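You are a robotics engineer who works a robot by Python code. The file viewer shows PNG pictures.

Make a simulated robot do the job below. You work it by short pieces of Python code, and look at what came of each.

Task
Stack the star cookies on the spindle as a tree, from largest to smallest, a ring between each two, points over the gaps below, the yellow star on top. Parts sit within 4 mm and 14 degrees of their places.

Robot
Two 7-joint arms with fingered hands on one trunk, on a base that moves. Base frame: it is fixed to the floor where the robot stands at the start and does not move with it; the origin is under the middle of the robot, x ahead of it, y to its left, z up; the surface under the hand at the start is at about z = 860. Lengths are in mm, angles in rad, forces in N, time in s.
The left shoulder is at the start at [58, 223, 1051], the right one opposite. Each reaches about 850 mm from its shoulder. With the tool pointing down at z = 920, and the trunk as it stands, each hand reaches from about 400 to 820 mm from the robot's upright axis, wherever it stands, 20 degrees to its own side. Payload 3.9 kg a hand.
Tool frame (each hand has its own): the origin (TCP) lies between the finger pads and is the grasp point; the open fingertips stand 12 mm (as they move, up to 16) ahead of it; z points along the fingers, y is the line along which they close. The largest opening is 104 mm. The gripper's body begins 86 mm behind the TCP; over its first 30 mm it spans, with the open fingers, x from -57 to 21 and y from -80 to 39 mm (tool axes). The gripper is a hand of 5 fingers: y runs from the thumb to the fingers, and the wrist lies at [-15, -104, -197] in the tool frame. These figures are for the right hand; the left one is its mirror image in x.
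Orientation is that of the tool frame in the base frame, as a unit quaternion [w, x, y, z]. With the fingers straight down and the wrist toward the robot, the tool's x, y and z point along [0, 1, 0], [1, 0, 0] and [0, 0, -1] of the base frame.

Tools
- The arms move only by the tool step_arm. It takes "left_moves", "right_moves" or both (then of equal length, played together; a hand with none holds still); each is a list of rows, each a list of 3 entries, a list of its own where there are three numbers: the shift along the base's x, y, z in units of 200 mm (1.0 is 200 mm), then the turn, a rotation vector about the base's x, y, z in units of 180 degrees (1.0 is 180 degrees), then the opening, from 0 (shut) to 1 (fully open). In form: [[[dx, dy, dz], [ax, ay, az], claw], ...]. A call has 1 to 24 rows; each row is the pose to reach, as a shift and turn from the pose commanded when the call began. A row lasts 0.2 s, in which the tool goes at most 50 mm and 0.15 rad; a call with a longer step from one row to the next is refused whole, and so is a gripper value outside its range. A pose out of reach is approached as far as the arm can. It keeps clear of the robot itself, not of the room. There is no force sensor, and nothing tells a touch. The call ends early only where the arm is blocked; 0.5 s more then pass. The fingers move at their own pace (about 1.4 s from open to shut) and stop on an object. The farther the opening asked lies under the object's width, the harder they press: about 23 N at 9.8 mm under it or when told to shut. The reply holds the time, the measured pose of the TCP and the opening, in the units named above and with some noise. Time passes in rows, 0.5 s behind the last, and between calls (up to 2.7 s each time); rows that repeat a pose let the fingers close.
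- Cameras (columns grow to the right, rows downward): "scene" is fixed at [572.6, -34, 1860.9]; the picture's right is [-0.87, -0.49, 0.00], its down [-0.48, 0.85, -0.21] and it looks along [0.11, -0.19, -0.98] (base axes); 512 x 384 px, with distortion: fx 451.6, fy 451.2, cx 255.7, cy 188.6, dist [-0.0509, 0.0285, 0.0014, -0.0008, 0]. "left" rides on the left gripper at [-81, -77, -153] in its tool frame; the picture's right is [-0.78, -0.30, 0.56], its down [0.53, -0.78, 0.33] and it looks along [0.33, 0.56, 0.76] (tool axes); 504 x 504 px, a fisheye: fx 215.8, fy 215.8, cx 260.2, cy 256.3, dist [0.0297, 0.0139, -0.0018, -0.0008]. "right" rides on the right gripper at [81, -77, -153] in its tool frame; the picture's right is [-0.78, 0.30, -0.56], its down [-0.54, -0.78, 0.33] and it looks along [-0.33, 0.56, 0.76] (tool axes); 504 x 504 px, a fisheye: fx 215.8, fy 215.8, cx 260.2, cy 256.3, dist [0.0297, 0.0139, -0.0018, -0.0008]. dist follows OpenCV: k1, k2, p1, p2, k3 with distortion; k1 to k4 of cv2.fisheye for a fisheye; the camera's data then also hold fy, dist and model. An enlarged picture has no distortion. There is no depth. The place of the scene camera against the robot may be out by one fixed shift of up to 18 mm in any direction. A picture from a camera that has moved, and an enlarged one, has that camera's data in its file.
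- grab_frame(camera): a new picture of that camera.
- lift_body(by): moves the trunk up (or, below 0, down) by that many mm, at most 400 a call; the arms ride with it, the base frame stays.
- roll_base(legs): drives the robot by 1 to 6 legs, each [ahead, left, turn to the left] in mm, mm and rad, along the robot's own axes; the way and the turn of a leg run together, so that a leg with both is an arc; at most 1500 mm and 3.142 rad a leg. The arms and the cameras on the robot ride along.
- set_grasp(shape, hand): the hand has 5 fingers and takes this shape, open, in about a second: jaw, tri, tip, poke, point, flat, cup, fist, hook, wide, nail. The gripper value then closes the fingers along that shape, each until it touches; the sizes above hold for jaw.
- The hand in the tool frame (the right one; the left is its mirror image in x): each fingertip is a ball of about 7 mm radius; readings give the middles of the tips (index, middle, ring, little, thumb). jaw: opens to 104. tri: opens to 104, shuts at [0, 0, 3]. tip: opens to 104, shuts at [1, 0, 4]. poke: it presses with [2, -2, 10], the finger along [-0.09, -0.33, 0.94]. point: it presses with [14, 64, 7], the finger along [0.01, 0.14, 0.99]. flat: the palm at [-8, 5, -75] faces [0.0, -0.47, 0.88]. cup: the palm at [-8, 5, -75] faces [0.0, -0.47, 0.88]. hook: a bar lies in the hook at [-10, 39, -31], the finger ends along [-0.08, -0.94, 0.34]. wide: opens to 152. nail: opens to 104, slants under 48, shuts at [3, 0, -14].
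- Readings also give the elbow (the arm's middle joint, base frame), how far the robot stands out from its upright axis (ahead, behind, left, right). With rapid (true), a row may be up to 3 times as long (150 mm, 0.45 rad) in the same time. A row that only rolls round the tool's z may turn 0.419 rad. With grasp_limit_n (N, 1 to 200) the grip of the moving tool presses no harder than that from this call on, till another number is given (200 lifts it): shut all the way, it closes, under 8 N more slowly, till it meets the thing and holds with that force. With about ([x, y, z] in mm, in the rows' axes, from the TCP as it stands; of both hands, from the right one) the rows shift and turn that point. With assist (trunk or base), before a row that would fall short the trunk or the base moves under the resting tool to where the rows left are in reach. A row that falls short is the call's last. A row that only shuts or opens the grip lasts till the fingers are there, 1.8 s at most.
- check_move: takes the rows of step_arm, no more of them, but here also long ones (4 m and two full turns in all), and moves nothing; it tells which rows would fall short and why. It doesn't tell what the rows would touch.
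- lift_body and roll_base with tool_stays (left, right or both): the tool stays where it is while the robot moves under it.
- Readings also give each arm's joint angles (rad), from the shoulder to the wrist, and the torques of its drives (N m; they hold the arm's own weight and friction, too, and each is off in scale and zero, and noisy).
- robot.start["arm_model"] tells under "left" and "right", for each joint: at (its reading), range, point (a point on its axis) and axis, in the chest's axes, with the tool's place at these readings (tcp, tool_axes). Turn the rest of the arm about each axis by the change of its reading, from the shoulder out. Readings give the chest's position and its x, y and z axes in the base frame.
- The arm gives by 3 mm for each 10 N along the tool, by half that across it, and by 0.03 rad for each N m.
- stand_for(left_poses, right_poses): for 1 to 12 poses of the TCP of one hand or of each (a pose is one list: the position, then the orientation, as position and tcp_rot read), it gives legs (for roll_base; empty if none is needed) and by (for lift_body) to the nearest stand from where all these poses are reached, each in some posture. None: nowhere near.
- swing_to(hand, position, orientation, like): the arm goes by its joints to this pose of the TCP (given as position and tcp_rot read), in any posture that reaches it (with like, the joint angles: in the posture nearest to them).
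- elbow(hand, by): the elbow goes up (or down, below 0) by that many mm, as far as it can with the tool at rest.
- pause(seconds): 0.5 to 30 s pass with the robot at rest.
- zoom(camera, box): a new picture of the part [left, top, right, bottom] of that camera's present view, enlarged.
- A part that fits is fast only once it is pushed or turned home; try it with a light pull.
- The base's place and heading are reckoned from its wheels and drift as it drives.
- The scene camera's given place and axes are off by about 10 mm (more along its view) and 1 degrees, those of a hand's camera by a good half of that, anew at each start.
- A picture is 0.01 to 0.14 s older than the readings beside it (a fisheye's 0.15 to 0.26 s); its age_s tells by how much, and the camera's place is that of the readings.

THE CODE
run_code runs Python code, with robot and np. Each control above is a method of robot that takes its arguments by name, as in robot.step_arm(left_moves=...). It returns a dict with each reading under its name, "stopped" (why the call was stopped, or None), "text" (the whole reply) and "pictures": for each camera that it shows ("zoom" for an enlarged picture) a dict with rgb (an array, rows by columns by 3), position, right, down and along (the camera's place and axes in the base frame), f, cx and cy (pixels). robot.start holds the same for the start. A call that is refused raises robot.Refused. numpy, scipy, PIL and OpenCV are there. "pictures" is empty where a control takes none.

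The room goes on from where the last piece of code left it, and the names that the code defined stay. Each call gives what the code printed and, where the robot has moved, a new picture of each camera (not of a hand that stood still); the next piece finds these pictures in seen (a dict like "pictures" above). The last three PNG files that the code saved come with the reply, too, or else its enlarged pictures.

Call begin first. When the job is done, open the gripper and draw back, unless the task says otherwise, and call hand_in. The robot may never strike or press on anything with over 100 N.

Request:
begin()

```text
The code runs in /workdir/runs/start0.
time_s: 0.0
left_position: [546.5, 75.0, 1157.4]
left_tcp_rot: [-0.001, 0.708, 0.706, 0.0]
left_width: 103.9
left_shape: jaw
left_fingertips: [[-6.6, 58.1, 2.3], [11.5, 58.6, 4.2], [28.4, 60.2, 0.4], [43.0, 56.8, -19.0], [-0.2, -58.9, 1.7]]
left_joint angles: [2.185, 0.37, -1.21, 1.408, -1.808, 1.819, -2.168]
left_joint torques: [14.72, -0.62, 6.45, 0.9, -1.03, -0.2, 0.06]
left_elbow: [337.1, 324.4, 1192.1]
right_position: [482.1, -324.7, 1086.5]
right_tcp_rot: [-0.001, 0.707, 0.707, 0.0]
right_width: 103.6
right_shape: jaw
right_fingertips: [[6.0, 58.1, 3.5], [-11.2, 58.5, 3.9], [-28.5, 58.5, 0.8], [-43.3, 57.1, -18.2], [0.3, -59.1, 2.2]]
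right_joint angles: [1.658, 0.97, -0.604, 1.85, -1.876, 1.977, -2.519]
right_joint torques: [12.75, 0.36, 4.22, 0.2, -0.54, -0.44, 0.06]
right_elbow: [253.1, -489.0, 1052.9]
trunk travel left (down, up): [-175.0, 216.0]
robot x, y, heading: [0.6, 2.1, 0.004]
stands out: [622.0, 423.0, 399.0, 568.0]
chest position: [20.3, -1.1, 1056.4]
chest axes: [[0.9857, 0.0002, -0.1686], [0.0, 1.0, 0.0012], [0.1686, -0.0011, 0.9857]]
at 0 s; pictures: scene, right, left
```

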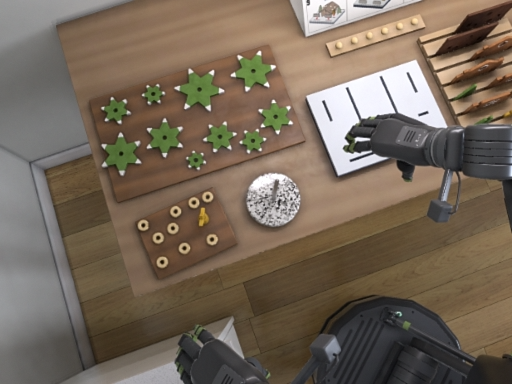

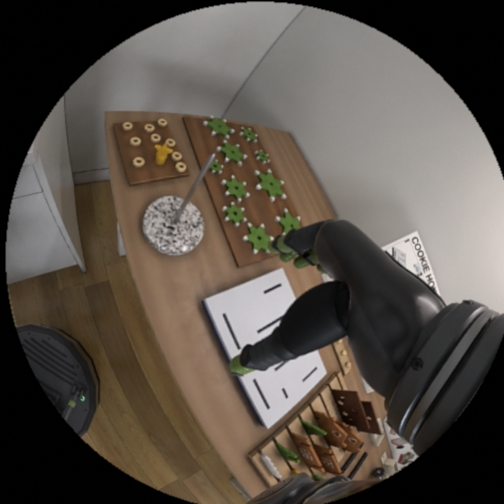

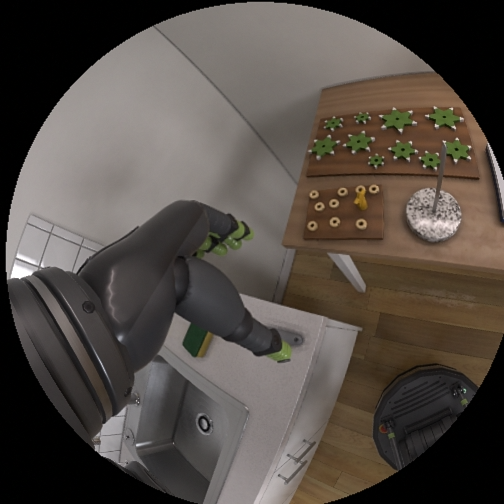

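```python
import json
print(robot.start.keys())
print(json.dumps(robot.start['arm_model'], default=lambda o: np.asarray(o).tolist())[:4000])
from PIL import Image
z1=robot.zoom(camera='scene', box=[80,30,320,210])
z2=robot.zoom(camera='scene', box=[120,160,320,310])
z3=robot.zoom(camera='scene', box=[280,0,512,174])
for i,z in enumerate([z1,z2,z3]):
    p=z['pictures']['zoom']; print({k:(v if k!='rgb' else v.shape) for k,v in p.items()})
print({k:(v if k!='rgb' else v.shape) for k,v in robot.start['pictures']['left'].items()})
```

```text
dict_keys(['stopped', 'text', 'time_s', 'left_position', 'left_tcp_rot', 'left_width', 'left_shape', 'left_fingertips', 'left_joint angles', 'left_joint torques', 'left_elbow', 'right_position', 'right_tcp_rot', 'right_width', 'right_shape', 'right_fingertips', 'right_joint angles', 'right_joint torques', 'right_elbow', 'trunk travel left (down, up)', 'robot x, y, heading', 'stands out', 'chest position', 'chest axes', 'pictures', 'arm_model'])
{"left": {"at": [2.1848, 0.37001, -1.20882, 1.40813, -1.80851, 1.81933, -2.16718], "range": [[-1.15192, 2.96706], [-0.40143, 2.56563], [-2.56563, 2.56563], [0.03491, 2.51327], [-2.86234, 2.86234], [-2.00713, 2.00713], [-3.00197, 3.00197]], "point": [[37.7, 154.8, 0.2], [37.7, 224.3, 0.1], [112.5, 259.9, 53.0], [288.5, 325.4, 186.2], [322.0, 257.9, 250.0], [361.8, 93.1, 366.4], [401.9, 93.1, 328.7]], "axis": [[-0.0002, -1.0, 0.0011], [-0.5778, 0.001, 0.8162], [-0.761, -0.362, -0.5383], [0.6448, -0.331, -0.6889], [-0.1935, 0.8013, -0.5662], [0.5668, 0.5623, 0.6021], [-0.7286, 0.0011, 0.685]], "slides": [false, false, false, false, false, false, false], "tcp": [498.2, 77.9, 189.8], "tool_axes": [[0.0002, 1.0, -0.0013], [0.9855, 0.0, 0.1696], [0.1696, -0.0014, -0.9855]]}, "right": {"at": [1.65876, 0.97093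, -0.60441, 1.8497, -1.8764, 1.97746, -2.51921], "range": [[-1.15192, 2.96706], [-0.40143, 2.56563], [-2.56563, 2.56563], [0.03491, 2.51327], [-2.86234, 2.86234], [-2.00713, 2.00713], [-3.00197, 3.00197]], "point": [[37.7, -152.3, 0.5], [37.6, -221.8, 0.6], [92.9, -303.0, 5.7], [229.7, -485.8, 34.8], [264.2, -448.0, 119.3], [310.1, -337.6, 286.6], [350.2, -337.7, 248.9]], "axis": [[-0.0002, -1.0, 0.0011], [0.09, -0.0012, -0.9959], [0.5621, -0.8254, 0.0518], [-0.7276, -0.4638, 0.5054], [0.2232, 0.5366, 0.8138], [-0.3997, 0.8118, -0.4257], [0.7282, -0.0008, -0.6853]], "slides": [false, false, false, false, false, false, false], "tcp": [446.4, -322.9, 109.9], "tool_axes": [[-0.0002, 1.0, -0.0014], [0.9856, 0.0004, 0.1691], [0.1691, -0.0013, -0.9856]]}}
{'position': array([ 572.6,  -34. , 1860.9]), 'right': array([-0.8689, -0.495 ,  0.    ]), 'down': array([-0.4836,  0.849 , -0.213 ]), 'along': array([ 0.1054, -0.1851, -0.9771]), 'f': 951.1, 'cx': 374.9, 'cy': 338.8, 'age_s': 0.046, 'rgb': (384, 512, 3)}
{'position': array([ 572.6,  -34. , 1860.9]), 'right': array([-0.8689, -0.495 ,  0.    ]), 'down': array([-0.4836,  0.849 , -0.213 ]), 'along': array([ 0.1054, -0.1851, -0.9771]), 'f': 1148.0, 'cx': 347.3, 'cy': 73.3, 'age_s': 0.046, 'rgb': (384, 512, 3)}
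{'position': array([ 572.6,  -34. , 1860.9]), 'right': array([-0.8689, -0.495 ,  0.    ]), 'down': array([-0.4836,  0.849 , -0.213 ]), 'along': array([ 0.1054, -0.1851, -0.9771]), 'f': 971.1, 'cx': -51.9, 'cy': 415.3, 'age_s': 0.046, 'rgb': (384, 512, 3)}
{'position': array([ 468.8,   -6.4, 1310.9]), 'right': array([-0.2959, -0.7754, -0.5578]), 'down': array([-0.7771,  0.5351, -0.3315]), 'along': array([ 0.5556,  0.3353, -0.7609]), 'f': 215.8, 'cx': 260.2, 'cy': 256.3, 'fy': 215.8, 'dist': array([ 0.0297,  0.0139, -0.0018, -0.0008]), 'model': 'fisheye', 'age_s': 0.248, 'rgb': (504, 504, 3)}
at 0 s; pictures: 002_zoom.png, 003_zoom.png, 004_zoom.png
```

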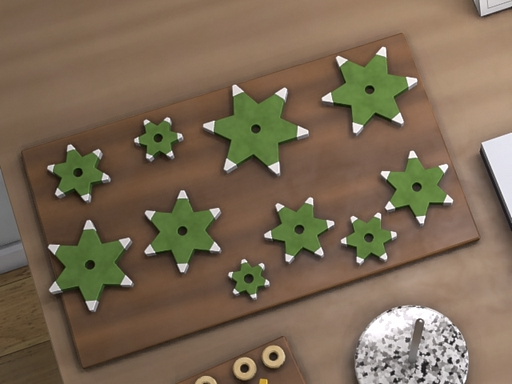

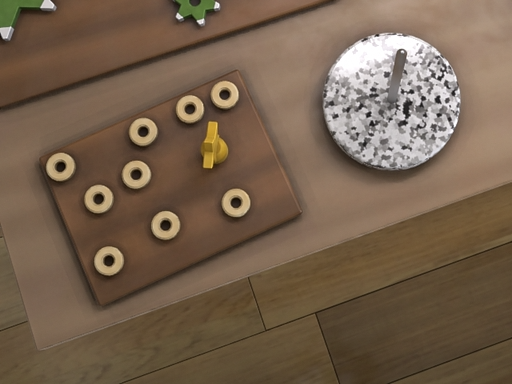

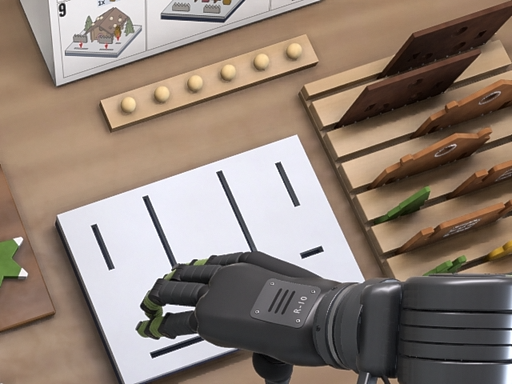

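```python
import cv2, os
from scipy.spatial.transform import Rotation as Rot
from scipy.optimize import least_squares
np.set_printoptions(precision=3, suppress=True, linewidth=160)
def ray(p,u,v):
    if p.get('model')=='fisheye':
        K=np.array([[p['f'],0,p['cx']],[0,p['fy'],p['cy']],[0,0,1]])
        xd=(u-p['cx'])/p['f']; yd=(v-p['cy'])/p['fy']; rd=np.hypot(xd,yd); th=rd; k=p['dist']
        for _ in range(20):
            f=th*(1+k[0]*th**2+k[1]*th**4+k[2]*th**6+k[3]*th**8)-rd
            th-=f/(1+3*k[0]*th**2+5*k[1]*th**4+7*k[2]*th**6+9*k[3]*th**8)
        d=np.array([np.sin(th)*xd/max(rd,1e-9),np.sin(th)*yd/max(rd,1e-9),np.cos(th)])
    elif 'dist' in p:
        K=np.array([[p['f'],0,p['cx']],[0,p['fy'],p['cy']],[0,0,1]])
        x,y=cv2.undistortPoints(np.array([[[u,v]]],float),K,np.array(p['dist']))[0,0]
        d=np.array([x,y,1.])
    else:
        d=np.array([(u-p['cx'])/p['f'],(v-p['cy'])/p['f'],1.])
    w=d[0]*np.array(p['right'])+d[1]*np.array(p['down'])+d[2]*np.array(p['along'])
    return np.array(p['position'],float), w/np.linalg.norm(w)
def onz(p,u,v,z):
    o,d=ray(p,u,v); return o+d*(z-o[2])/d[2]
def proj(p,X):
    X=np.atleast_2d(np.array(X,float))-p['position']
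    c=np.stack([X@p['right'],X@p['down'],X@p['along']],1)
    if p.get('model')=='fisheye':
        r=np.hypot(c[:,0],c[:,1]); th=np.arctan2(r,c[:,2]); k=p['dist']
        td=th*(1+k[0]*th**2+k[1]*th**4+k[2]*th**6+k[3]*th**8)
        return np.stack([p['cx']+p['f']*td*c[:,0]/r,p['cy']+p['fy']*td*c[:,1]/r],1)
    if 'dist' in p:
        K=np.array([[p['f'],0,p['cx']],[0,p['fy'],p['cy']],[0,0,1]])
        return cv2.projectPoints(c,np.zeros(3),np.zeros(3),K,np.array(p['dist']))[0][:,0]
    return np.stack([p['cx']+p['f']*c[:,0]/c[:,2],p['cy']+p['f']*c[:,1]/c[:,2]],1)
def tri(rays):
    A=np.zeros((3,3));b=np.zeros(3)
    for o,d in rays:
        M=np.eye(3)-np.outer(d,d);A+=M;b+=M@o
    X=np.linalg.solve(A,b)
    return X,[round(float(np.linalg.norm(np.cross(X-o,d))),2) for o,d in rays]
def zoom(cam,box): return robot.zoom(camera=cam,box=[float(b) for b in box])['pictures']['zoom']
def save(name,img,s=1):
    im=Image.fromarray(np.asarray(img).astype(np.uint8))
    if s!=1: im=im.resize((int(im.width*s),int(im.height*s)),Image.BICUBIC)
    im.save(name)
Z1=z1['pictures']['zoom'];Z2=z2['pictures']['zoom']
for uv in [(78,172),(158,138),(256,128),(370,90),(90,264),(182,230),(248,278),(299,229),(369,237),(417,187)]:
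    print(uv,onz(Z1,*uv,880))
for uv in [(60,166),(98,198),(136,174),(143,131),(189,108),(224,94),(235,202),(165,225),(108,261),(215,150),(393,100)]:
    print(uv,onz(Z2,*uv,880))
a=zoom('left',[300,160,400,260]); b=zoom('left',[385,125,485,245]); c=zoom('right',[110,110,230,260])
save('a.png',a['rgb'],1.5);save('b.png',b['rgb'],1.5);save('c.png',c['rgb'],1.5)
print(a['rgb'].shape,b['rgb'].shape,c['rgb'].shape)
```

```text
(78, 172) [1054.261 -221.332  880.   ]
(158, 138) [ 999.478 -298.615  880.   ]
(256, 128) [ 911.428 -362.47   880.   ]
(370, 90) [ 824.252 -464.78   880.   ]
(90, 264) [ 984.95  -139.811  880.   ]
(182, 230) [ 919.511 -221.201  880.   ]
(248, 278) [ 829.407 -210.461  880.   ]
(299, 229) [ 810.042 -284.872  880.   ]
(369, 237) [ 739.682 -314.507  880.   ]
(417, 187) [ 722.499 -390.242  880.   ]
(60, 166) [852.577 -26.763 880.   ]
(98, 198) [809.49  -19.667 880.   ]
(136, 174) [792.177 -53.227 880.   ]
(143, 131) [806.677 -87.957 880.   ]
(189, 108) [ 782.632 -124.937  880.   ]
(224, 94) [ 762.596 -150.621  880.   ]
(235, 202) [706.051 -74.666 880.   ]
(165, 225) [747.728 -28.444 880.   ]
(108, 261) [773.692  21.151 880.   ]
(215, 150) [ 744.003 -104.58   880.   ]
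(393, 100) [ 632.093 -218.842  880.   ]
(504, 504, 3) (504, 504, 3) (504, 504, 3)
at 0 s; pictures: a.png, b.png, c.png
```

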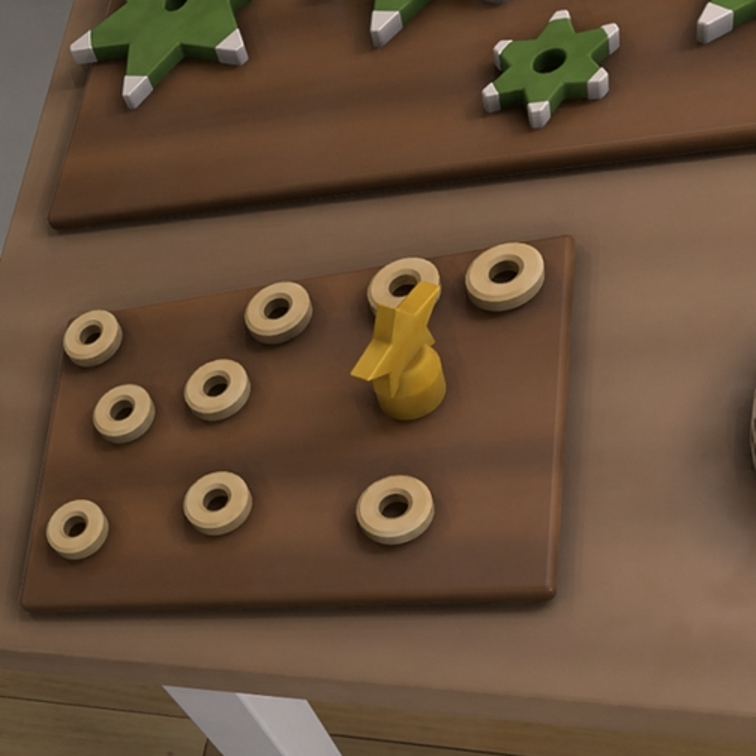

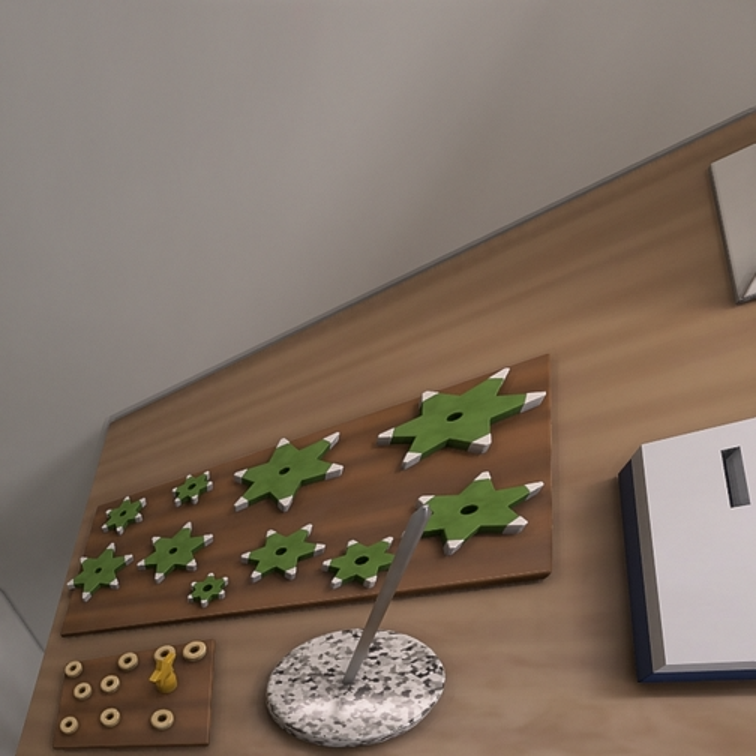

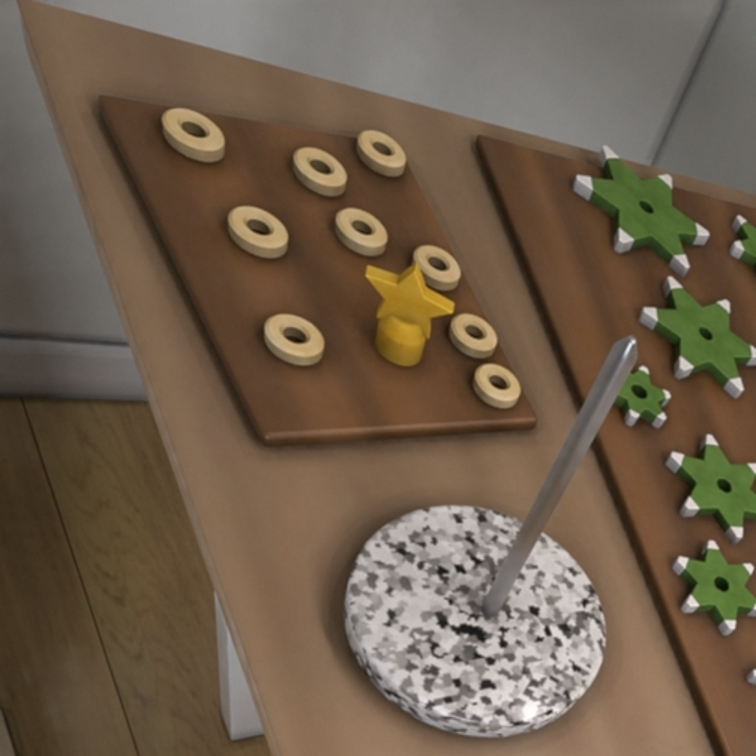

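```python
S0=robot.start['pictures']['scene'];L0=robot.start['pictures']['left'];R0=robot.start['pictures']['right']
# spindle tip/base
print('tip',tri([ray(Z2,402,52),ray(b,427/1.5,507/1.5),ray(c,632/1.5,340/1.5)]))
print('base',tri([ray(Z2,393,100),ray(b,349/1.5,680/1.5),ray(c,492/1.5,610/1.5)]))
print('ring',tri([ray(Z2,235,202),ray(a,395/1.5,505/1.5),ray(c,295/1.5,334/1.5)]))
print('ring',tri([ray(Z2,108,261),ray(a,77/1.5,526/1.5),ray(c,194/1.5,130/1.5)]))
print('star',tri([ray(Z1,248,278),ray(a,549/1.5,60/1.5),ray(c,641/1.5,391/1.5)]))
for n,uv,z in [('tbl FL',(135,294),860),('tbl front',(440,188),860),('tbl BL',(57,27),860),('counter corner',(233,318),900),('counter edge',(60,383),900),('counter edge',(245,360),900),('base',(385,296),250),('base',(322,330),250),('base',(460,345),250),('booklet',(306,35),860),('plate',(308,97),880),('plate',(338,176),880)]:
    print(n,onz(S0,*uv,z))
print('counter corner',tri([ray(S0,233,318),ray(L0,326,319)]))
print('table corner',tri([ray(S0,135,294),ray(L0,284,245),ray(R0,106,112)]))
save('a.png',S0['rgb'],2);save('b.png',L0['rgb'],2);save('c.png',R0['rgb'],2)
```

```text
tip (array([ 629.881, -217.278, 1059.823]), [3.11, 2.35, 3.67])
base (array([ 630.956, -218.095,  870.269]), [3.05, 1.53, 4.49])
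ring (array([704.049, -70.453, 870.923]), [5.58, 1.17, 6.25])
ring (array([771.975,  26.085, 873.391]), [5.49, 2.09, 6.34])
star (array([ 830.801, -208.903,  870.123]), [3.43, 1.2, 4.29])
tbl FL [792.113 109.215 860.   ]
tbl front [ 314.796 -433.891  860.   ]
tbl BL [1316.705 -337.888  860.   ]
counter corner [581.921  43.739 900.   ]
counter edge [820.325 327.423 900.   ]
counter edge [519.342 102.937 900.   ]
base [ 163.908 -229.194  250.   ]
base [302.384 -19.975 250.   ]
base [-136.529 -209.069  250.   ]
booklet [ 764.966 -623.003  860.   ]
plate [ 680.745 -470.69   880.   ]
plate [ 532.454 -336.321  880.   ]
counter corner (array([565.048,  62.245, 934.445]), [26.92, 26.92])
table corner (array([788.093, 116.598, 854.681]), [8.41, 2.28, 6.63])
at 0 s; pictures: a.png, b.png, c.png
```

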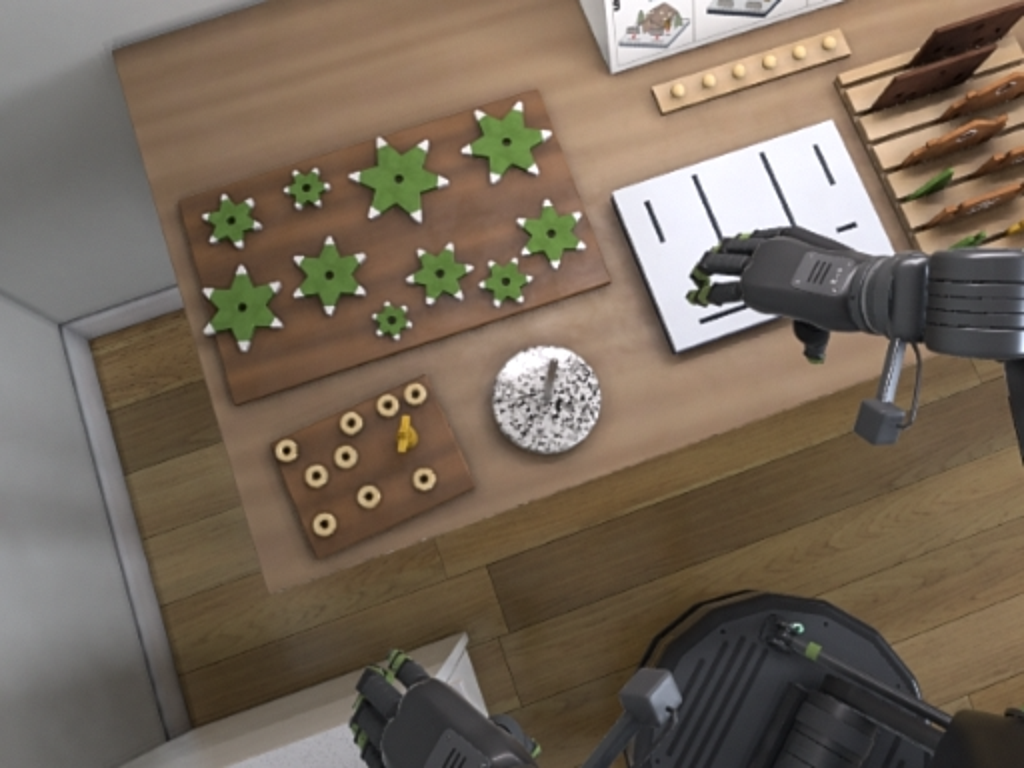

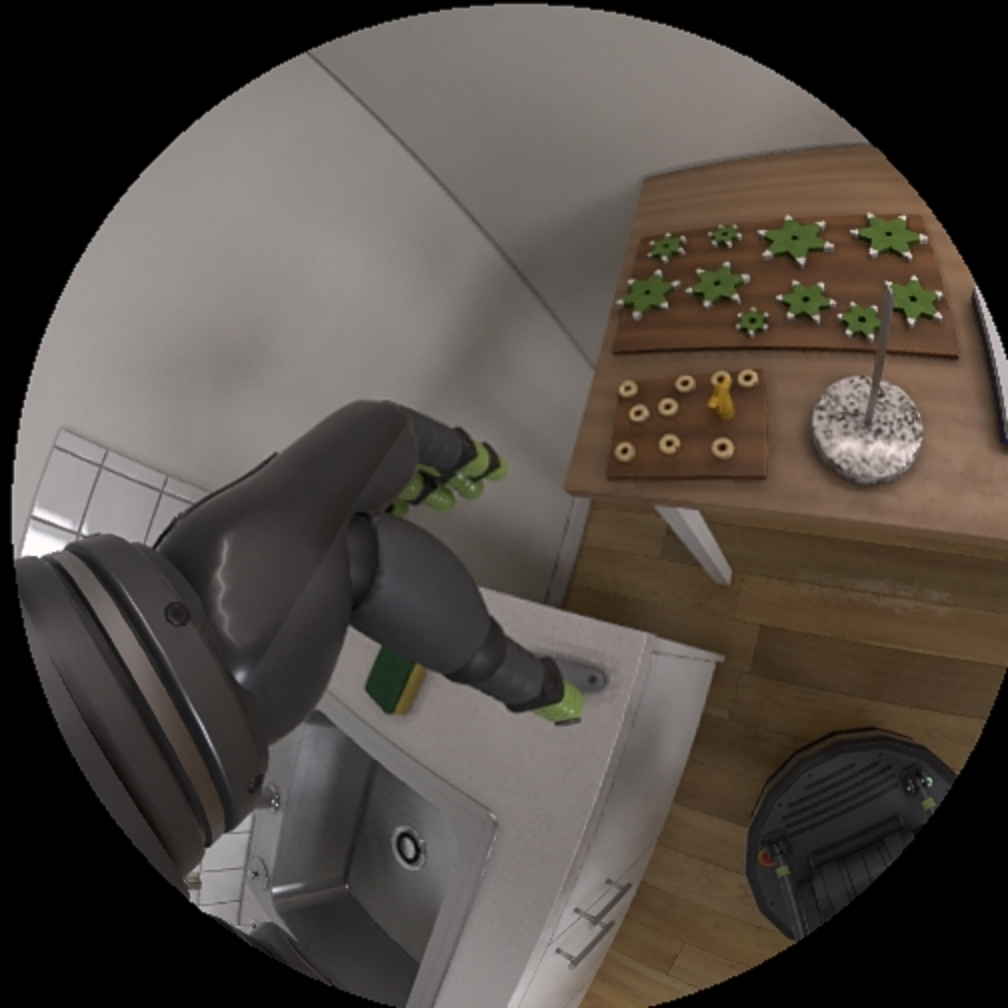

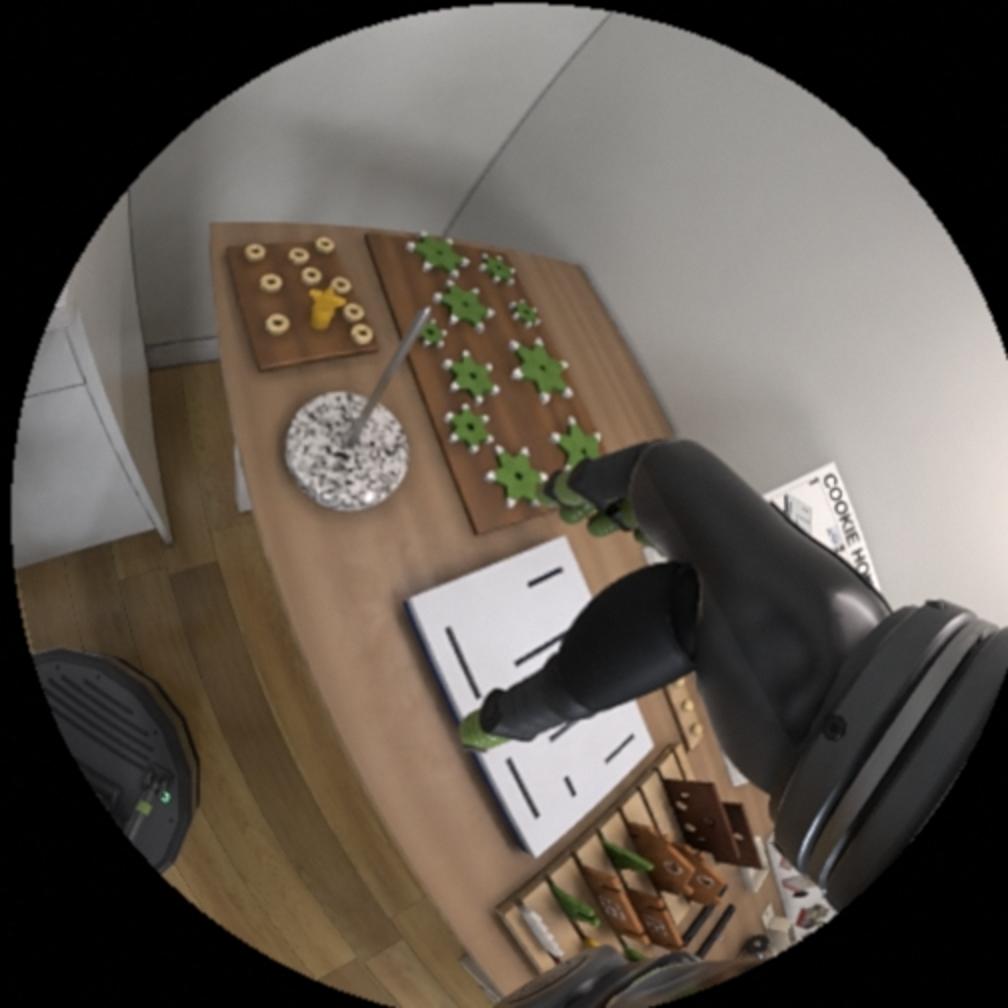

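```python
nn=np.array([0.754,-0.657,0]);uu=np.array([0.657,0.754,0])
def nu(X): return np.array([X@nn,X@uu,X[2]])
X,e=tri([ray(S0,466/2,635/2),ray(L0,722/2,657/2),ray(R0,168/2,542/2)]);print('counter foot',X,e,nu(X))
X,e=tri([ray(L0,650/2,635/2),ray(R0,72/2,308/2)]);print('counter top',X,e,nu(X))
for uv in [(650,635),(590,820),(525,1000)]: print(nu(onz(L0,uv[0]/2,uv[1]/2,860)),nu(onz(L0,uv[0]/2,uv[1]/2,900)))
print('leg foot',nu(onz(L0,728/2,582/2,0)))
print('wall',nu(onz(S0,62/2,326/2,80)),nu(onz(S0,165/2,740/2,80)))
for uv in [(750,860),(790,770),(870,730),(945,765),(795,940)]:
    print('base',[np.round(np.hypot(*onz(L0,uv[0]/2,uv[1]/2,z)[:2])) for z in (100,200,300)])
for uv in [(640,665),(680,615),(770,593),(860,625),(920,690)]:
    print('base S',[np.round(np.hypot(*onz(S0,uv[0]/2,uv[1]/2,z)[:2])) for z in (100,200,300)])
r=robot.set_grasp(shape='tip',hand='left');print(r['text'])
```

```text
counter foot [585.315 128.152  12.736] [15.53, 13.83, 14.86] [357.131 481.179  12.736]
counter top [560.11   94.128 894.587] [0.86, 0.86] [360.481 438.965 894.587]
[361.555 450.664 860.   ] [361.212 437.58  900.   ]
[144.707 450.931 860.   ] [163.6   437.824 900.   ]
[-142.24   435.049  860.   ] [-97.892 423.351 900.   ]
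leg foot [575.626 530.78    0.   ]
wall [1229.616 1062.372   80.   ] [ 377.501 1065.025   80.   ]
base [np.float64(280.0), np.float64(266.0), np.float64(257.0)]
base [np.float64(253.0), np.float64(268.0), np.float64(284.0)]
base [np.float64(263.0), np.float64(276.0), np.float64(290.0)]
base [np.float64(264.0), np.float64(253.0), np.float64(248.0)]
base [np.float64(328.0), np.float64(276.0), np.float64(228.0)]
base S [np.float64(280.0), np.float64(296.0), np.float64(313.0)]
base S [np.float64(285.0), np.float64(299.0), np.float64(314.0)]
base S [np.float64(276.0), np.float64(278.0), np.float64(283.0)]
base S [np.float64(282.0), np.float64(264.0), np.float64(250.0)]
base S [np.float64(303.0), np.float64(267.0), np.float64(234.0)]
time_s: 0.9
left_position: [546.0, 75.0, 1157.5]
left_tcp_rot: [-0.001, 0.708, 0.706, 0.0]
left_width: 103.0
left_shape: tip
left_fingertips: [[-1.4, 58.2, 3.0], [8.7, -4.1, -43.2], [24.6, -7.5, -52.3], [37.8, -9.7, -56.1], [-0.2, -58.9, 1.7]]
left_joint angles: [2.185, 0.37, -1.21, 1.408, -1.808, 1.82, -2.166]
left_joint torques: [14.8, -1.4, 6.28, 0.87, -1.06, -0.28, -0.03]
left_elbow: [337.1, 324.4, 1192.1]
right_position: [481.9, -324.9, 1086.8]
right_tcp_rot: [-0.001, 0.707, 0.707, 0.0]
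right_width: 103.6
right_shape: jaw
right_fingertips: [[6.0, 58.1, 3.5], [-11.2, 58.5, 3.9], [-28.5, 58.5, 0.8], [-43.3, 57.1, -18.2], [0.3, -59.1, 2.2]]
right_joint angles: [1.66, 0.97, -0.604, 1.848, -1.874, 1.977, -2.52]
right_joint torques: [12.72, 0.71, 4.13, 0.12, -0.59, -0.47, 0.05]
right_elbow: [253.1, -489.0, 1052.9]
trunk travel left (down, up): [-175.0, 216.0]
robot x, y, heading: [0.6, 2.1, 0.004]
stands out: [612.0, 423.0, 399.0, 568.0]
chest position: [20.2, -1.1, 1056.4]
chest axes: [[0.9857, 0.0002, -0.1685], [0.0, 1.0, 0.0012], [0.1685, -0.0011, 0.9857]]
at 1 s; pictures: scene
```

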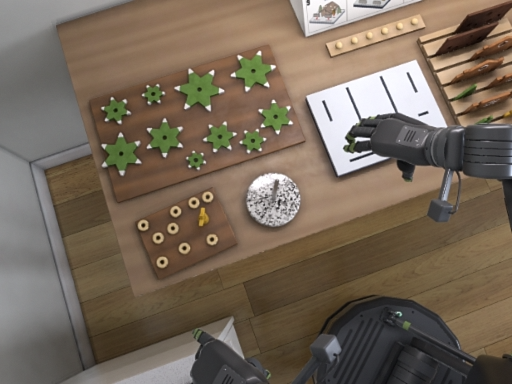

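```python
AM=robot.start['arm_model']
def fk(hand,q,chest_p,chest_R):
    m=AM[hand]; R=np.eye(3); t=np.zeros(3); pts=[]
    for i in range(7):
        ax=np.array(m['axis'][i]);ax=ax/np.linalg.norm(ax);p=np.array(m['point'][i])
        pts.append(R@p+t)
        Ri=Rot.from_rotvec(ax*(q[i]-m['at'][i])).as_matrix()
        t=t+R@(p-Ri@p); R=R@Ri
    P=R@np.array(m['tcp'])+t; Rt=R@np.array(m['tool_axes']).T
    return chest_R@P+chest_p, chest_R@Rt, np.array([chest_R@p+chest_p for p in pts])
def q2R(q): return Rot.from_quat([q[1],q[2],q[3],q[0]]).as_matrix()
def R2q(R):
    q=Rot.from_matrix(R).as_quat(); return [float(q[3]),float(q[0]),float(q[1]),float(q[2])]
UP=np.array([0,0,1.])
def GR(phi,a,hand='left'):
    phi=np.radians(phi);a=np.radians(a)*(1 if hand=='left' else -1)
    x0=np.array([-np.sin(phi),np.cos(phi),0]);y=np.array([np.cos(phi),np.sin(phi),0])
    x=np.cos(a)*x0-np.sin(a)*UP; z=-np.cos(a)*UP-np.sin(a)*x0
    return np.stack([x,y,z],1)
def ik(hand,P,R,cp,cR,q0=None):
    rg=np.array(AM[hand]['range']);mid=rg.mean(1);half=(rg[:,1]-rg[:,0])/2
    if q0 is None:q0=np.array(AM[hand]['at'])
    def f(q):
        p,r,_=fk(hand,q,cp,cR)
        return np.r_[(p-P),300*Rot.from_matrix(r@R.T).as_rotvec(),1.0*((q-mid)/half)**3]
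    s=least_squares(f,np.clip(q0,rg[:,0]+.02,rg[:,1]-.02),bounds=(rg[:,0]+.01,rg[:,1]-.01),max_nfev=60)
    return s.x,np.linalg.norm(s.fun[:6]),np.min(half-abs(s.x-mid))
cp0=np.array(r['chest position']);cR0=np.array(r['chest axes']).T
print(fk('left',r['left_joint angles'],cp0,cR0)[:2])
def chest_at(n,u,hd):
    Rz=Rot.from_euler('z',hd,degrees=True).as_matrix()
    return n*nn+u*uu+Rz@cp0, Rz@cR0
T={'sp_lo':(631,-218,880),'sp_hi':(631,-218,1100),'far':(1054,-221,875),'farR':(824,-465,875),'nearR':(722,-390,875),'ring':(772,26,875),'ring2':(704,-70,875)}
for st in [(150,60,-41),(220,80,-41),(220,80,-25),(280,80,-35)]:
    cp,cR=chest_at(*st);print(st)
    for k,P in T.items():
        out=[]
        for phi in (-80,-50,-20,10):
            q,e,m=ik('left',np.array(P,float),GR(phi,25),cp,cR)
            out.append('%d:e%.0f m%.2f el%.2f'%(phi,e,m,q[3]))
        print('  ',k,out)
```

```text
(array([ 543.234,   76.852, 1159.309]), array([[-0.002,  1.   ,  0.   ],
       [ 1.   ,  0.002,  0.   ],
       [ 0.   ,  0.   , -1.   ]]))
(150, 60, -41)
   sp_lo ['-80:e0 m0.01 el1.87', '-50:e0 m0.35 el2.16', '-20:e0 m0.16 el2.35', '10:e0 m0.15 el2.37']
   sp_hi ['-80:e0 m0.18 el1.62', '-50:e0 m0.61 el1.90', '-20:e0 m0.44 el2.07', '10:e0 m0.26 el2.08']
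   far ['-80:e243 m0.01 el1.09', '-50:e129 m0.01 el0.80', '-20:e35 m0.01 el0.31', '10:e1 m0.11 el0.15']
   farR ['-80:e119 m0.01 el0.95', '-50:e12 m0.01 el0.53', '-20:e0 m0.75 el0.87', '10:e0 m0.61 el0.86']
   nearR ['-80:e47 m0.01 el1.27', '-50:e0 m0.59 el1.41', '-20:e0 m0.69 el1.62', '10:e0 m0.65 el1.60']
   ring ['-80:e135 m0.01 el1.81', '-50:e38 m0.01 el1.84', '-20:e0 m0.50 el2.01', '10:e0 m0.27 el2.24']
   ring2 ['-80:e70 m0.01 el1.92', '-50:e0 m0.10 el2.02', '-20:e0 m0.22 el2.29', '10:e0 m0.06 el2.45']
(220, 80, -41)
   sp_lo ['-80:e0 m0.17 el2.16', '-50:e0 m0.09 el2.42', '-20:e23 m0.01 el2.50', '10:e20 m0.01 el2.50']
   sp_hi ['-80:e0 m0.37 el1.90', '-50:e0 m0.39 el2.13', '-20:e0 m0.25 el2.26', '10:e0 m0.19 el2.25']
   far ['-80:e207 m0.01 el1.24', '-50:e88 m0.01 el0.98', '-20:e0 m0.24 el0.78', '10:e0 m0.81 el1.09']
   farR ['-80:e74 m0.01 el1.10', '-50:e0 m0.38 el1.08', '-20:e0 m0.79 el1.33', '10:e0 m0.71 el1.30']
   nearR ['-80:e6 m0.01 el1.45', '-50:e0 m0.77 el1.75', '-20:e0 m0.60 el1.91', '10:e0 m0.55 el1.86']
   ring ['-80:e129 m0.01 el2.09', '-50:e27 m0.01 el2.01', '-20:e0 m0.29 el2.22', '10:e0 m0.06 el2.46']
   ring2 ['-80:e66 m0.01 el2.22', '-50:e0 m0.16 el2.27', '-20:e5 m0.01 el2.50', '10:e48 m0.01 el2.50']
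(220, 80, -25)
   sp_lo ['-80:e0 m0.09 el1.92', '-50:e0 m0.31 el2.20', '-20:e0 m0.14 el2.38', '10:e0 m0.15 el2.37']
   sp_hi ['-80:e0 m0.25 el1.67', '-50:e0 m0.58 el1.94', '-20:e0 m0.43 el2.09', '10:e0 m0.37 el2.08']
   far ['-80:e229 m0.01 el1.10', '-50:e114 m0.01 el0.81', '-20:e19 m0.01 el0.29', '10:e0 m0.52 el0.55']
   farR ['-80:e109 m0.01 el0.94', '-50:e3 m0.01 el0.48', '-20:e0 m0.44 el0.90', '10:e0 m0.29 el0.86']
   nearR ['-80:e36 m0.01 el1.25', '-50:e0 m0.69 el1.44', '-20:e0 m0.70 el1.63', '10:e0 m0.52 el1.59']
   ring ['-80:e117 m0.01 el1.85', '-50:e21 m0.01 el1.87', '-20:e0 m0.41 el2.11', '10:e0 m0.19 el2.33']
   ring2 ['-80:e54 m0.01 el1.96', '-50:e0 m0.27 el2.11', '-20:e0 m0.15 el2.36', '10:e1 m0.01 el2.50']
(280, 80, -35)
   sp_lo ['-80:e0 m0.22 el2.29', '-50:e11 m0.01 el2.50', '-20:e54 m0.01 el2.50', '10:e46 m0.01 el2.50']
   sp_hi ['-80:e0 m0.47 el2.02', '-50:e0 m0.29 el2.23', '-20:e0 m0.17 el2.35', '10:e0 m0.19 el2.33']
   far ['-80:e192 m0.01 el1.32', '-50:e72 m0.01 el1.08', '-20:e0 m0.40 el1.06', '10:e0 m0.75 el1.31']
   farR ['-80:e53 m0.01 el1.20', '-50:e0 m0.55 el1.30', '-20:e0 m0.73 el1.52', '10:e0 m0.69 el1.48']
   nearR ['-80:e0 m0.08 el1.61', '-50:e0 m0.61 el1.90', '-20:e0 m0.47 el2.05', '10:e0 m0.49 el1.99']
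   ring ['-80:e129 m0.01 el2.18', '-50:e29 m0.01 el2.10', '-20:e0 m0.22 el2.29', '10:e8 m0.01 el2.50']
   ring2 ['-80:e33 m0.01 el2.19', '-50:e0 m0.13 el2.37', '-20:e28 m0.01 el2.50', '10:e76 m0.01 el2.50']
at 1 s; pictures: none, as the robot has not moved
```

```python
class St: pass
st=St(); st.r=r; st.cmd={}; st.open={'left':1.0,'right':1.0}
def meas(hand,r=None):
    r=r or st.r
    return np.array(r[hand+'_position'],float),q2R(r[hand+'_tcp_rot'])
def sync(hands=('left','right')):
    for h in hands: st.cmd[h]=meas(h)
sync()
def rows_for(hand,way,step=45,rstep=0.135):
    # way: list of (P,R,open); None keeps
    P0,R0=st.cmd[hand];Pc,Rc,oc=P0,R0,st.open[hand];out=[]
    for w in way:
        P,R,o=w[:3]; s=w[3] if len(w)>3 else step
        P=Pc if P is None else np.array(P,float);R=Rc if R is None else R;o=oc if o is None else o
        rv=Rot.from_matrix(R@Rc.T).as_rotvec()
        n=max(1,int(np.ceil(np.linalg.norm(P-Pc)/s-1e-6)),int(np.ceil(np.linalg.norm(rv)/rstep)))
        for i in range(1,n+1):
            out.append((Pc+(P-Pc)*i/n,Rot.from_rotvec(rv*i/n).as_matrix()@Rc,o))
        Pc,Rc,oc=P,R,o
    return out
def torows(hand,ps):
    P0,R0=st.cmd[hand]
    return [[[float(v) for v in (P-P0)/200],[float(v) for v in Rot.from_matrix(R@R0.T).as_rotvec()/np.pi],float(o)] for P,R,o in ps]
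def run(hand,way,step=45,rstep=0.135,**kw):
    ps=rows_for(hand,way,step,rstep)
    while ps:
        ch,ps=ps[:24],ps[24:]
        r=robot.step_arm(**{hand+'_moves':torows(hand,ch)},**kw); st.r=r
        st.cmd[hand]=(ch[-1][0],ch[-1][1]); st.open[hand]=ch[-1][2]
        P,R=meas(hand); e=np.linalg.norm(P-ch[-1][0])
        if r['stopped'] or e>8:
            print('STOP',r['stopped'],'err',P-ch[-1][0]); print(r['text']); sync([hand]); raise RuntimeError('stopped')
    return r
def go(hand,P=None,R=None,o=None,step=45,**kw): return run(hand,[(P,R,o)],step,**kw)
def chk(hand,way):
    P0,R0=st.cmd[hand];ps=[];Pc,Rc=P0,R0
    for w in way:
        Pc=Pc if w[0] is None else np.array(w[0],float);Rc=Rc if w[1] is None else w[1];ps.append((Pc,Rc,st.open[hand]))
    return robot.check_move(**{hand+'_moves':torows(hand,ps)})['text']
def show(hand='left'):
    r=st.r;P,R=meas(hand);Pc,Rc=st.cmd[hand]
    print(hand,'t',r['time_s'],'P',P,'err',P-Pc,'rot err',np.degrees(Rot.from_matrix(R@Rc.T).as_rotvec()).round(2),'w',r[hand+'_width'],'elbow',r[hand+'_elbow'],'q',r[hand+'_joint angles'])
go('right',[482,-325,1260]);show('right')
go('left',[520,75,1220]);show()
st.r=robot.roll_base(legs=[[0,0,-0.663]]);sync();print(st.r['text'])
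```

```text
right t 3.1 P [ 479.4 -322.  1262.1] err [-2.6  3.   2.1] rot err [0. 0. 0.] w 103.6 elbow [237.5, -445.2, 1212.9] q [2.44, 0.799, -1.199, 1.283, -1.651, 1.977, -2.669]
left t 4.7 P [ 518.9   76.3 1221.4] err [-1.1  1.3  1.4] rot err [0. 0. 0.] w 104.0 elbow [301.6, 318.8, 1248.2] q [2.407, 0.349, -1.339, 1.286, -1.618, 1.808, -2.208]
time_s: 7.1
left_position: [459.7, -252.8, 1221.0]
left_tcp_rot: [-0.001, 0.896, 0.444, 0.0]
left_width: 104.0
left_shape: tip
left_fingertips: [[-0.9, 58.3, 1.8], [9.0, -4.4, -46.7], [24.9, -8.3, -54.5], [36.3, -9.0, -61.2], [0.7, -59.9, 2.1]]
left_joint angles: [2.407, 0.349, -1.339, 1.286, -1.618, 1.808, -2.208]
left_joint torques: [13.7, -1.3, 6.01, 0.1, -0.93, -0.23, 0.06]
left_elbow: [433.3, 71.4, 1252.6]
right_position: [185.3, -545.5, 1262.5]
right_tcp_rot: [-0.002, 0.896, 0.444, 0.0]
right_width: 103.6
right_shape: jaw
right_fingertips: [[6.0, 58.1, 3.5], [-11.2, 58.5, 3.9], [-28.5, 58.5, 0.8], [-43.3, 57.1, -18.2], [0.3, -59.1, 2.2]]
right_joint angles: [2.44, 0.799, -1.201, 1.283, -1.653, 1.976, -2.669]
right_joint torques: [12.3, -5.17, 3.52, -0.55, -0.43, -0.44, 0.07]
right_elbow: [-82.0, -498.2, 1214.8]
trunk travel left (down, up): [-175.0, 216.0]
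robot x, y, heading: [1.3, -0.7, -0.657]
stands out: [586.0, 423.0, 391.0, 519.0]
chest position: [14.6, -12.5, 1056.4]
chest axes: [[0.7846, -0.5969, -0.1678], [0.6056, 0.7958, 0.0008], [0.1331, -0.1022, 0.9858]]
at 7 s; pictures: scene, right, left
```

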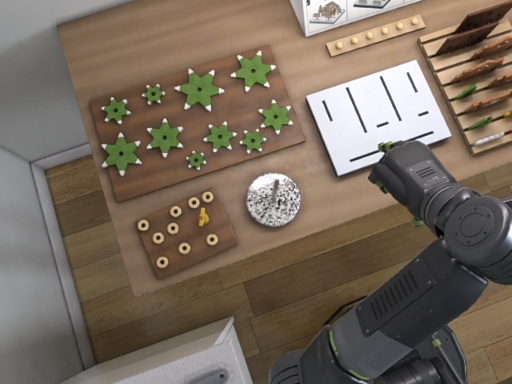

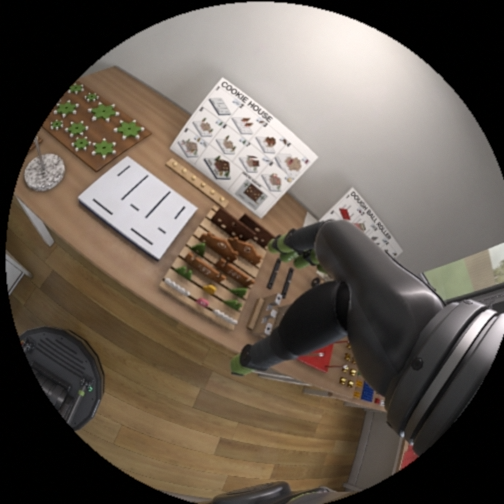

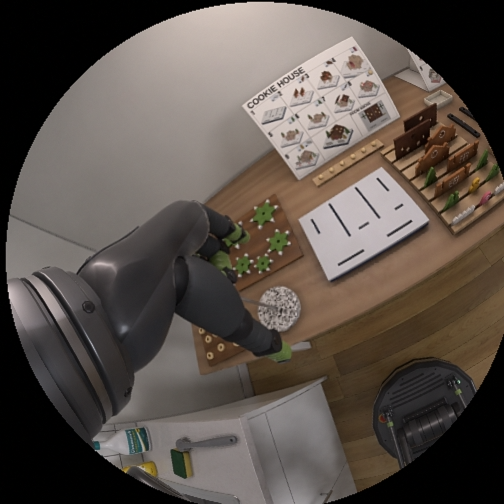

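```python
st.r=robot.roll_base(legs=[[204,55,0]]);sync();print(st.r['text'])
```

```text
time_s: 9.5
left_position: [650.9, -330.9, 1222.7]
left_tcp_rot: [-0.001, 0.896, 0.443, 0.0]
left_width: 104.0
left_shape: tip
left_fingertips: [[-0.9, 58.3, 1.8], [9.0, -4.4, -46.7], [24.9, -8.3, -54.5], [36.3, -9.0, -61.2], [0.7, -59.9, 2.1]]
left_joint angles: [2.407, 0.349, -1.339, 1.288, -1.618, 1.808, -2.206]
left_joint torques: [12.9, -0.25, 5.9, -0.22, -1.01, -0.3, -0.03]
left_elbow: [624.8, -9.1, 1249.9]
right_position: [378.2, -622.7, 1262.6]
right_tcp_rot: [-0.001, 0.896, 0.443, 0.0]
right_width: 103.8
right_shape: jaw
right_fingertips: [[6.0, 58.1, 3.5], [-11.2, 58.5, 3.9], [-28.5, 58.5, 0.8], [-43.3, 57.1, -18.2], [0.3, -59.1, 2.2]]
right_joint angles: [2.44, 0.801, -1.199, 1.283, -1.651, 1.977, -2.667]
right_joint torques: [11.63, -6.18, 3.4, -0.78, -0.46, -0.6, 0.02]
right_elbow: [112.6, -576.8, 1212.3]
trunk travel left (down, up): [-175.0, 216.0]
robot x, y, heading: [195.7, -76.0, -0.647]
stands out: [585.0, 424.0, 390.0, 519.0]
chest position: [208.1, -90.2, 1057.7]
chest axes: [[0.7845, -0.5972, -0.1671], [0.6059, 0.7955, 0.0011], [0.1323, -0.1021, 0.9859]]
at 10 s; pictures: scene, right, left
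```

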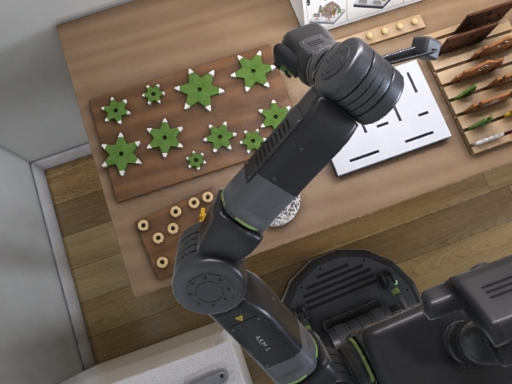

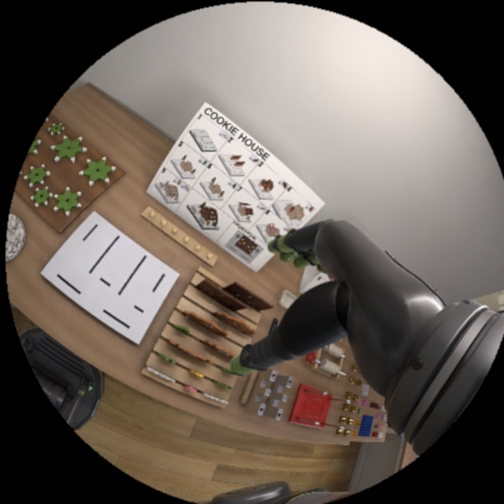

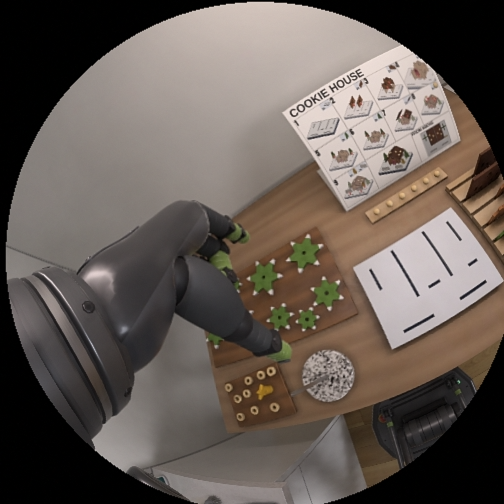

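```python
import time
def W(n,u,z): return n*nn+u*uu+z*UP
def chest(): return np.array(st.r['chest position']),np.array(st.r['chest axes']).T
def tryik(hand,P,R):
    q,e,m=ik(hand,np.array(P,float),R,*chest(),q0=np.array(st.r[hand+'_joint angles']))
    el=fk(hand,q,*chest())[2][3]
    return 'e%.1f m%.2f q%s elbow(nu)%s'%(e,m,q.round(2),nu(el).round())
for P in [W(680,0,1000),W(640,-20,1000),W(640,-20,1100)]:
  for phi in (20,35,50):
    for a in (0,20):
        print(nu(P).round(),phi,a,tryik('right',P,GR(phi,a,'right')))
for P in [(631,-218,880),(631,-218,1100),(1054,-221,875),(704,-70,875),(772,26,875)]:
    for phi in (-60,-45,-30,-15,0):
        print(P,phi,tryik('left',P,GR(phi,28)))
```

```text
[ 680.    0. 1000.] 20 0 e1.1 m0.01 q[ 1.64  0.72 -0.96  1.88 -1.57  1.48 -2.99] elbow(nu)[ 539. -335. 1039.]
[ 680.    0. 1000.] 20 20 e0.9 m0.01 q[ 1.35  0.49 -0.51  1.68 -1.57  1.78 -2.99] elbow(nu)[ 556. -278.  958.]
[ 680.    0. 1000.] 35 0 e60.2 m0.01 q[ 1.58  0.63 -0.85  1.94 -1.57  1.58 -2.99] elbow(nu)[ 551. -313. 1023.]
[ 680.    0. 1000.] 35 20 e51.3 m0.01 q[ 1.33  0.33 -0.38  1.68 -1.57  2.   -2.99] elbow(nu)[ 568. -230.  945.]
[ 680.    0. 1000.] 50 0 e116.1 m0.01 q[ 1.44  0.41 -0.56  1.97 -1.57  1.9  -2.99] elbow(nu)[ 572. -251.  979.]
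[ 680.    0. 1000.] 50 20 e98.6 m0.01 q[ 1.37  0.33 -0.44  1.7  -1.41  2.   -2.99] elbow(nu)[ 572. -229.  956.]
[ 640.  -20. 1000.] 20 0 e0.0 m0.06 q[ 1.82  0.89 -1.17  2.03 -1.43  1.33 -2.95] elbow(nu)[ 502. -378. 1078.]
[ 640.  -20. 1000.] 20 20 e0.0 m0.03 q[ 1.55  0.82 -0.89  1.84 -1.26  1.46 -2.97] elbow(nu)[ 516. -363. 1020.]
[ 640.  -20. 1000.] 35 0 e43.1 m0.01 q[ 1.42  0.58 -0.58  2.04 -1.57  1.8  -2.99] elbow(nu)[ 550. -301.  979.]
[ 640.  -20. 1000.] 35 20 e28.3 m0.01 q[ 1.28  0.4  -0.35  1.78 -1.48  2.   -2.99] elbow(nu)[ 557. -254.  935.]
[ 640.  -20. 1000.] 50 0 e92.2 m0.01 q[ 1.37  0.4  -0.43  2.05 -1.5   2.   -2.99] elbow(nu)[ 567. -251.  960.]
[ 640.  -20. 1000.] 50 20 e74.7 m0.01 q[ 1.33  0.39 -0.42  1.8  -1.33  2.   -2.99] elbow(nu)[ 563. -249.  948.]
[ 640.  -20. 1100.] 20 0 e0.0 m0.05 q[ 2.01  0.78 -1.09  1.83 -1.29  1.51 -2.96] elbow(nu)[ 515. -353. 1126.]
[ 640.  -20. 1100.] 20 20 e0.0 m0.07 q[ 1.83  0.75 -0.94  1.66 -1.13  1.58 -2.93] elbow(nu)[ 530. -344. 1087.]
[ 640.  -20. 1100.] 35 0 e30.4 m0.01 q[ 1.61  0.43 -0.45  1.82 -1.5   2.   -2.99] elbow(nu)[ 577. -259. 1032.]
[ 640.  -20. 1100.] 35 20 e11.0 m0.01 q[ 1.58  0.42 -0.44  1.56 -1.33  2.   -2.99] elbow(nu)[ 577. -256. 1022.]
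[ 640.  -20. 1100.] 50 0 e78.9 m0.01 q[ 1.61  0.4  -0.43  1.86 -1.37  2.   -2.99] elbow(nu)[ 580. -249. 1032.]
[ 640.  -20. 1100.] 50 20 e59.0 m0.01 q[ 1.59  0.4  -0.47  1.6  -1.19  2.   -2.99] elbow(nu)[ 580. -248. 1023.]
(631, -218, 880) -60 e0.0 m0.34 q[ 1.4   1.21 -1.2   2.18 -1.63  0.9  -2.43] elbow(nu)[ 347.  603. 1014.]
(631, -218, 880) -45 e0.0 m0.20 q[ 1.43  1.23 -1.24  2.31 -1.95  0.94 -1.95] elbow(nu)[ 342.  605. 1019.]
(631, -218, 880) -30 e0.0 m0.09 q[ 1.43  1.19 -1.26  2.42 -2.2   1.13 -1.53] elbow(nu)[ 355.  600. 1016.]
(631, -218, 880) -15 e0.0 m0.02 q[ 1.63  1.1  -1.48  2.49 -2.35  1.36 -1.12] elbow(nu)[ 386.  588. 1036.]
(631, -218, 880) 0 e2.0 m0.01 q[ 1.85  0.93 -1.71  2.5  -2.35  1.58 -0.73] elbow(nu)[ 431.  560. 1072.]
(631, -218, 1100) -60 e0.0 m0.58 q[ 1.94  1.04 -1.09  1.93 -1.25  1.35 -2.35] elbow(nu)[ 396.  579. 1098.]
(631, -218, 1100) -45 e0.0 m0.47 q[ 2.06  1.07 -1.18  2.05 -1.39  1.35 -2.02] elbow(nu)[ 382.  584. 1113.]
(631, -218, 1100) -30 e0.0 m0.37 q[ 2.16  1.05 -1.26  2.14 -1.53  1.43 -1.67] elbow(nu)[ 381.  580. 1132.]
(631, -218, 1100) -15 e0.0 m0.31 q[ 2.29  0.98 -1.37  2.2  -1.62  1.55 -1.34] elbow(nu)[ 387.  567. 1160.]
(631, -218, 1100) 0 e0.0 m0.30 q[ 2.43  0.88 -1.51  2.21 -1.63  1.67 -1.02] elbow(nu)[ 393.  546. 1197.]
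(1054, -221, 875) -60 e151.0 m0.01 q[ 1.55  0.8  -1.13  0.96 -1.57  1.03 -2.99] elbow(nu)[ 462.  532. 1015.]
(1054, -221, 875) -45 e94.1 m0.01 q[ 1.55  0.75 -1.11  0.81 -1.57  0.99 -2.99] elbow(nu)[ 473.  522. 1015.]
(1054, -221, 875) -30 e40.8 m0.01 q[ 1.58  0.67 -1.11  0.61 -1.57  0.95 -2.99] elbow(nu)[ 491.  502. 1020.]
(1054, -221, 875) -15 e0.0 m0.08 q[ 1.66  0.56 -1.24  0.36 -1.51  0.89 -2.92] elbow(nu)[ 515.  472. 1036.]
(1054, -221, 875) 0 e0.0 m0.69 q[ 1.69  0.69 -1.5   0.72 -1.75  0.79 -2.25] elbow(nu)[ 490.  505. 1042.]
(704, -70, 875) -60 e16.2 m0.01 q[ 2.79  1.7  -2.56  2.08 -1.26  1.01 -2.99] elbow(nu)[ 216.  621. 1016.]
(704, -70, 875) -45 e0.0 m0.24 q[ 1.39  1.71 -1.29  2.16 -1.32  0.73 -2.77] elbow(nu)[ 194.  620. 1066.]
(704, -70, 875) -30 e0.0 m0.21 q[ 1.01  1.8  -0.98  2.31 -1.69  0.61 -2.2 ] elbow(nu)[ 182.  615. 1098.]
(704, -70, 875) -15 e0.0 m0.08 q[ 1.07  1.78 -1.02  2.43 -2.1   0.76 -1.63] elbow(nu)[ 182.  616. 1092.]
(704, -70, 875) 0 e7.5 m0.01 q[ 1.27  1.68 -1.17  2.5  -2.28  1.07 -1.29] elbow(nu)[ 205.  621. 1067.]
(772, 26, 875) -60 e72.2 m0.01 q[ 2.96  1.9  -2.46  1.94 -1.37  1.37 -2.99] elbow(nu)[200. 607. 957.]
(772, 26, 875) -45 e16.6 m0.01 q[ 2.96  2.   -2.42  1.89 -1.45  1.36 -2.99] elbow(nu)[190. 596. 929.]
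(772, 26, 875) -30 e0.0 m0.15 q[ 1.72  1.87 -1.59  2.   -1.28  0.79 -2.85] elbow(nu)[ 139.  608. 1053.]
(772, 26, 875) -15 e0.0 m0.37 q[ 1.16  1.96 -1.2   2.14 -1.54  0.53 -2.34] elbow(nu)[ 132.  599. 1117.]
(772, 26, 875) 0 e0.0 m0.24 q[ 1.19  1.97 -1.21  2.28 -2.03  0.65 -1.68] elbow(nu)[ 129.  598. 1114.]
at 10 s; pictures: none, as the robot has not moved
```

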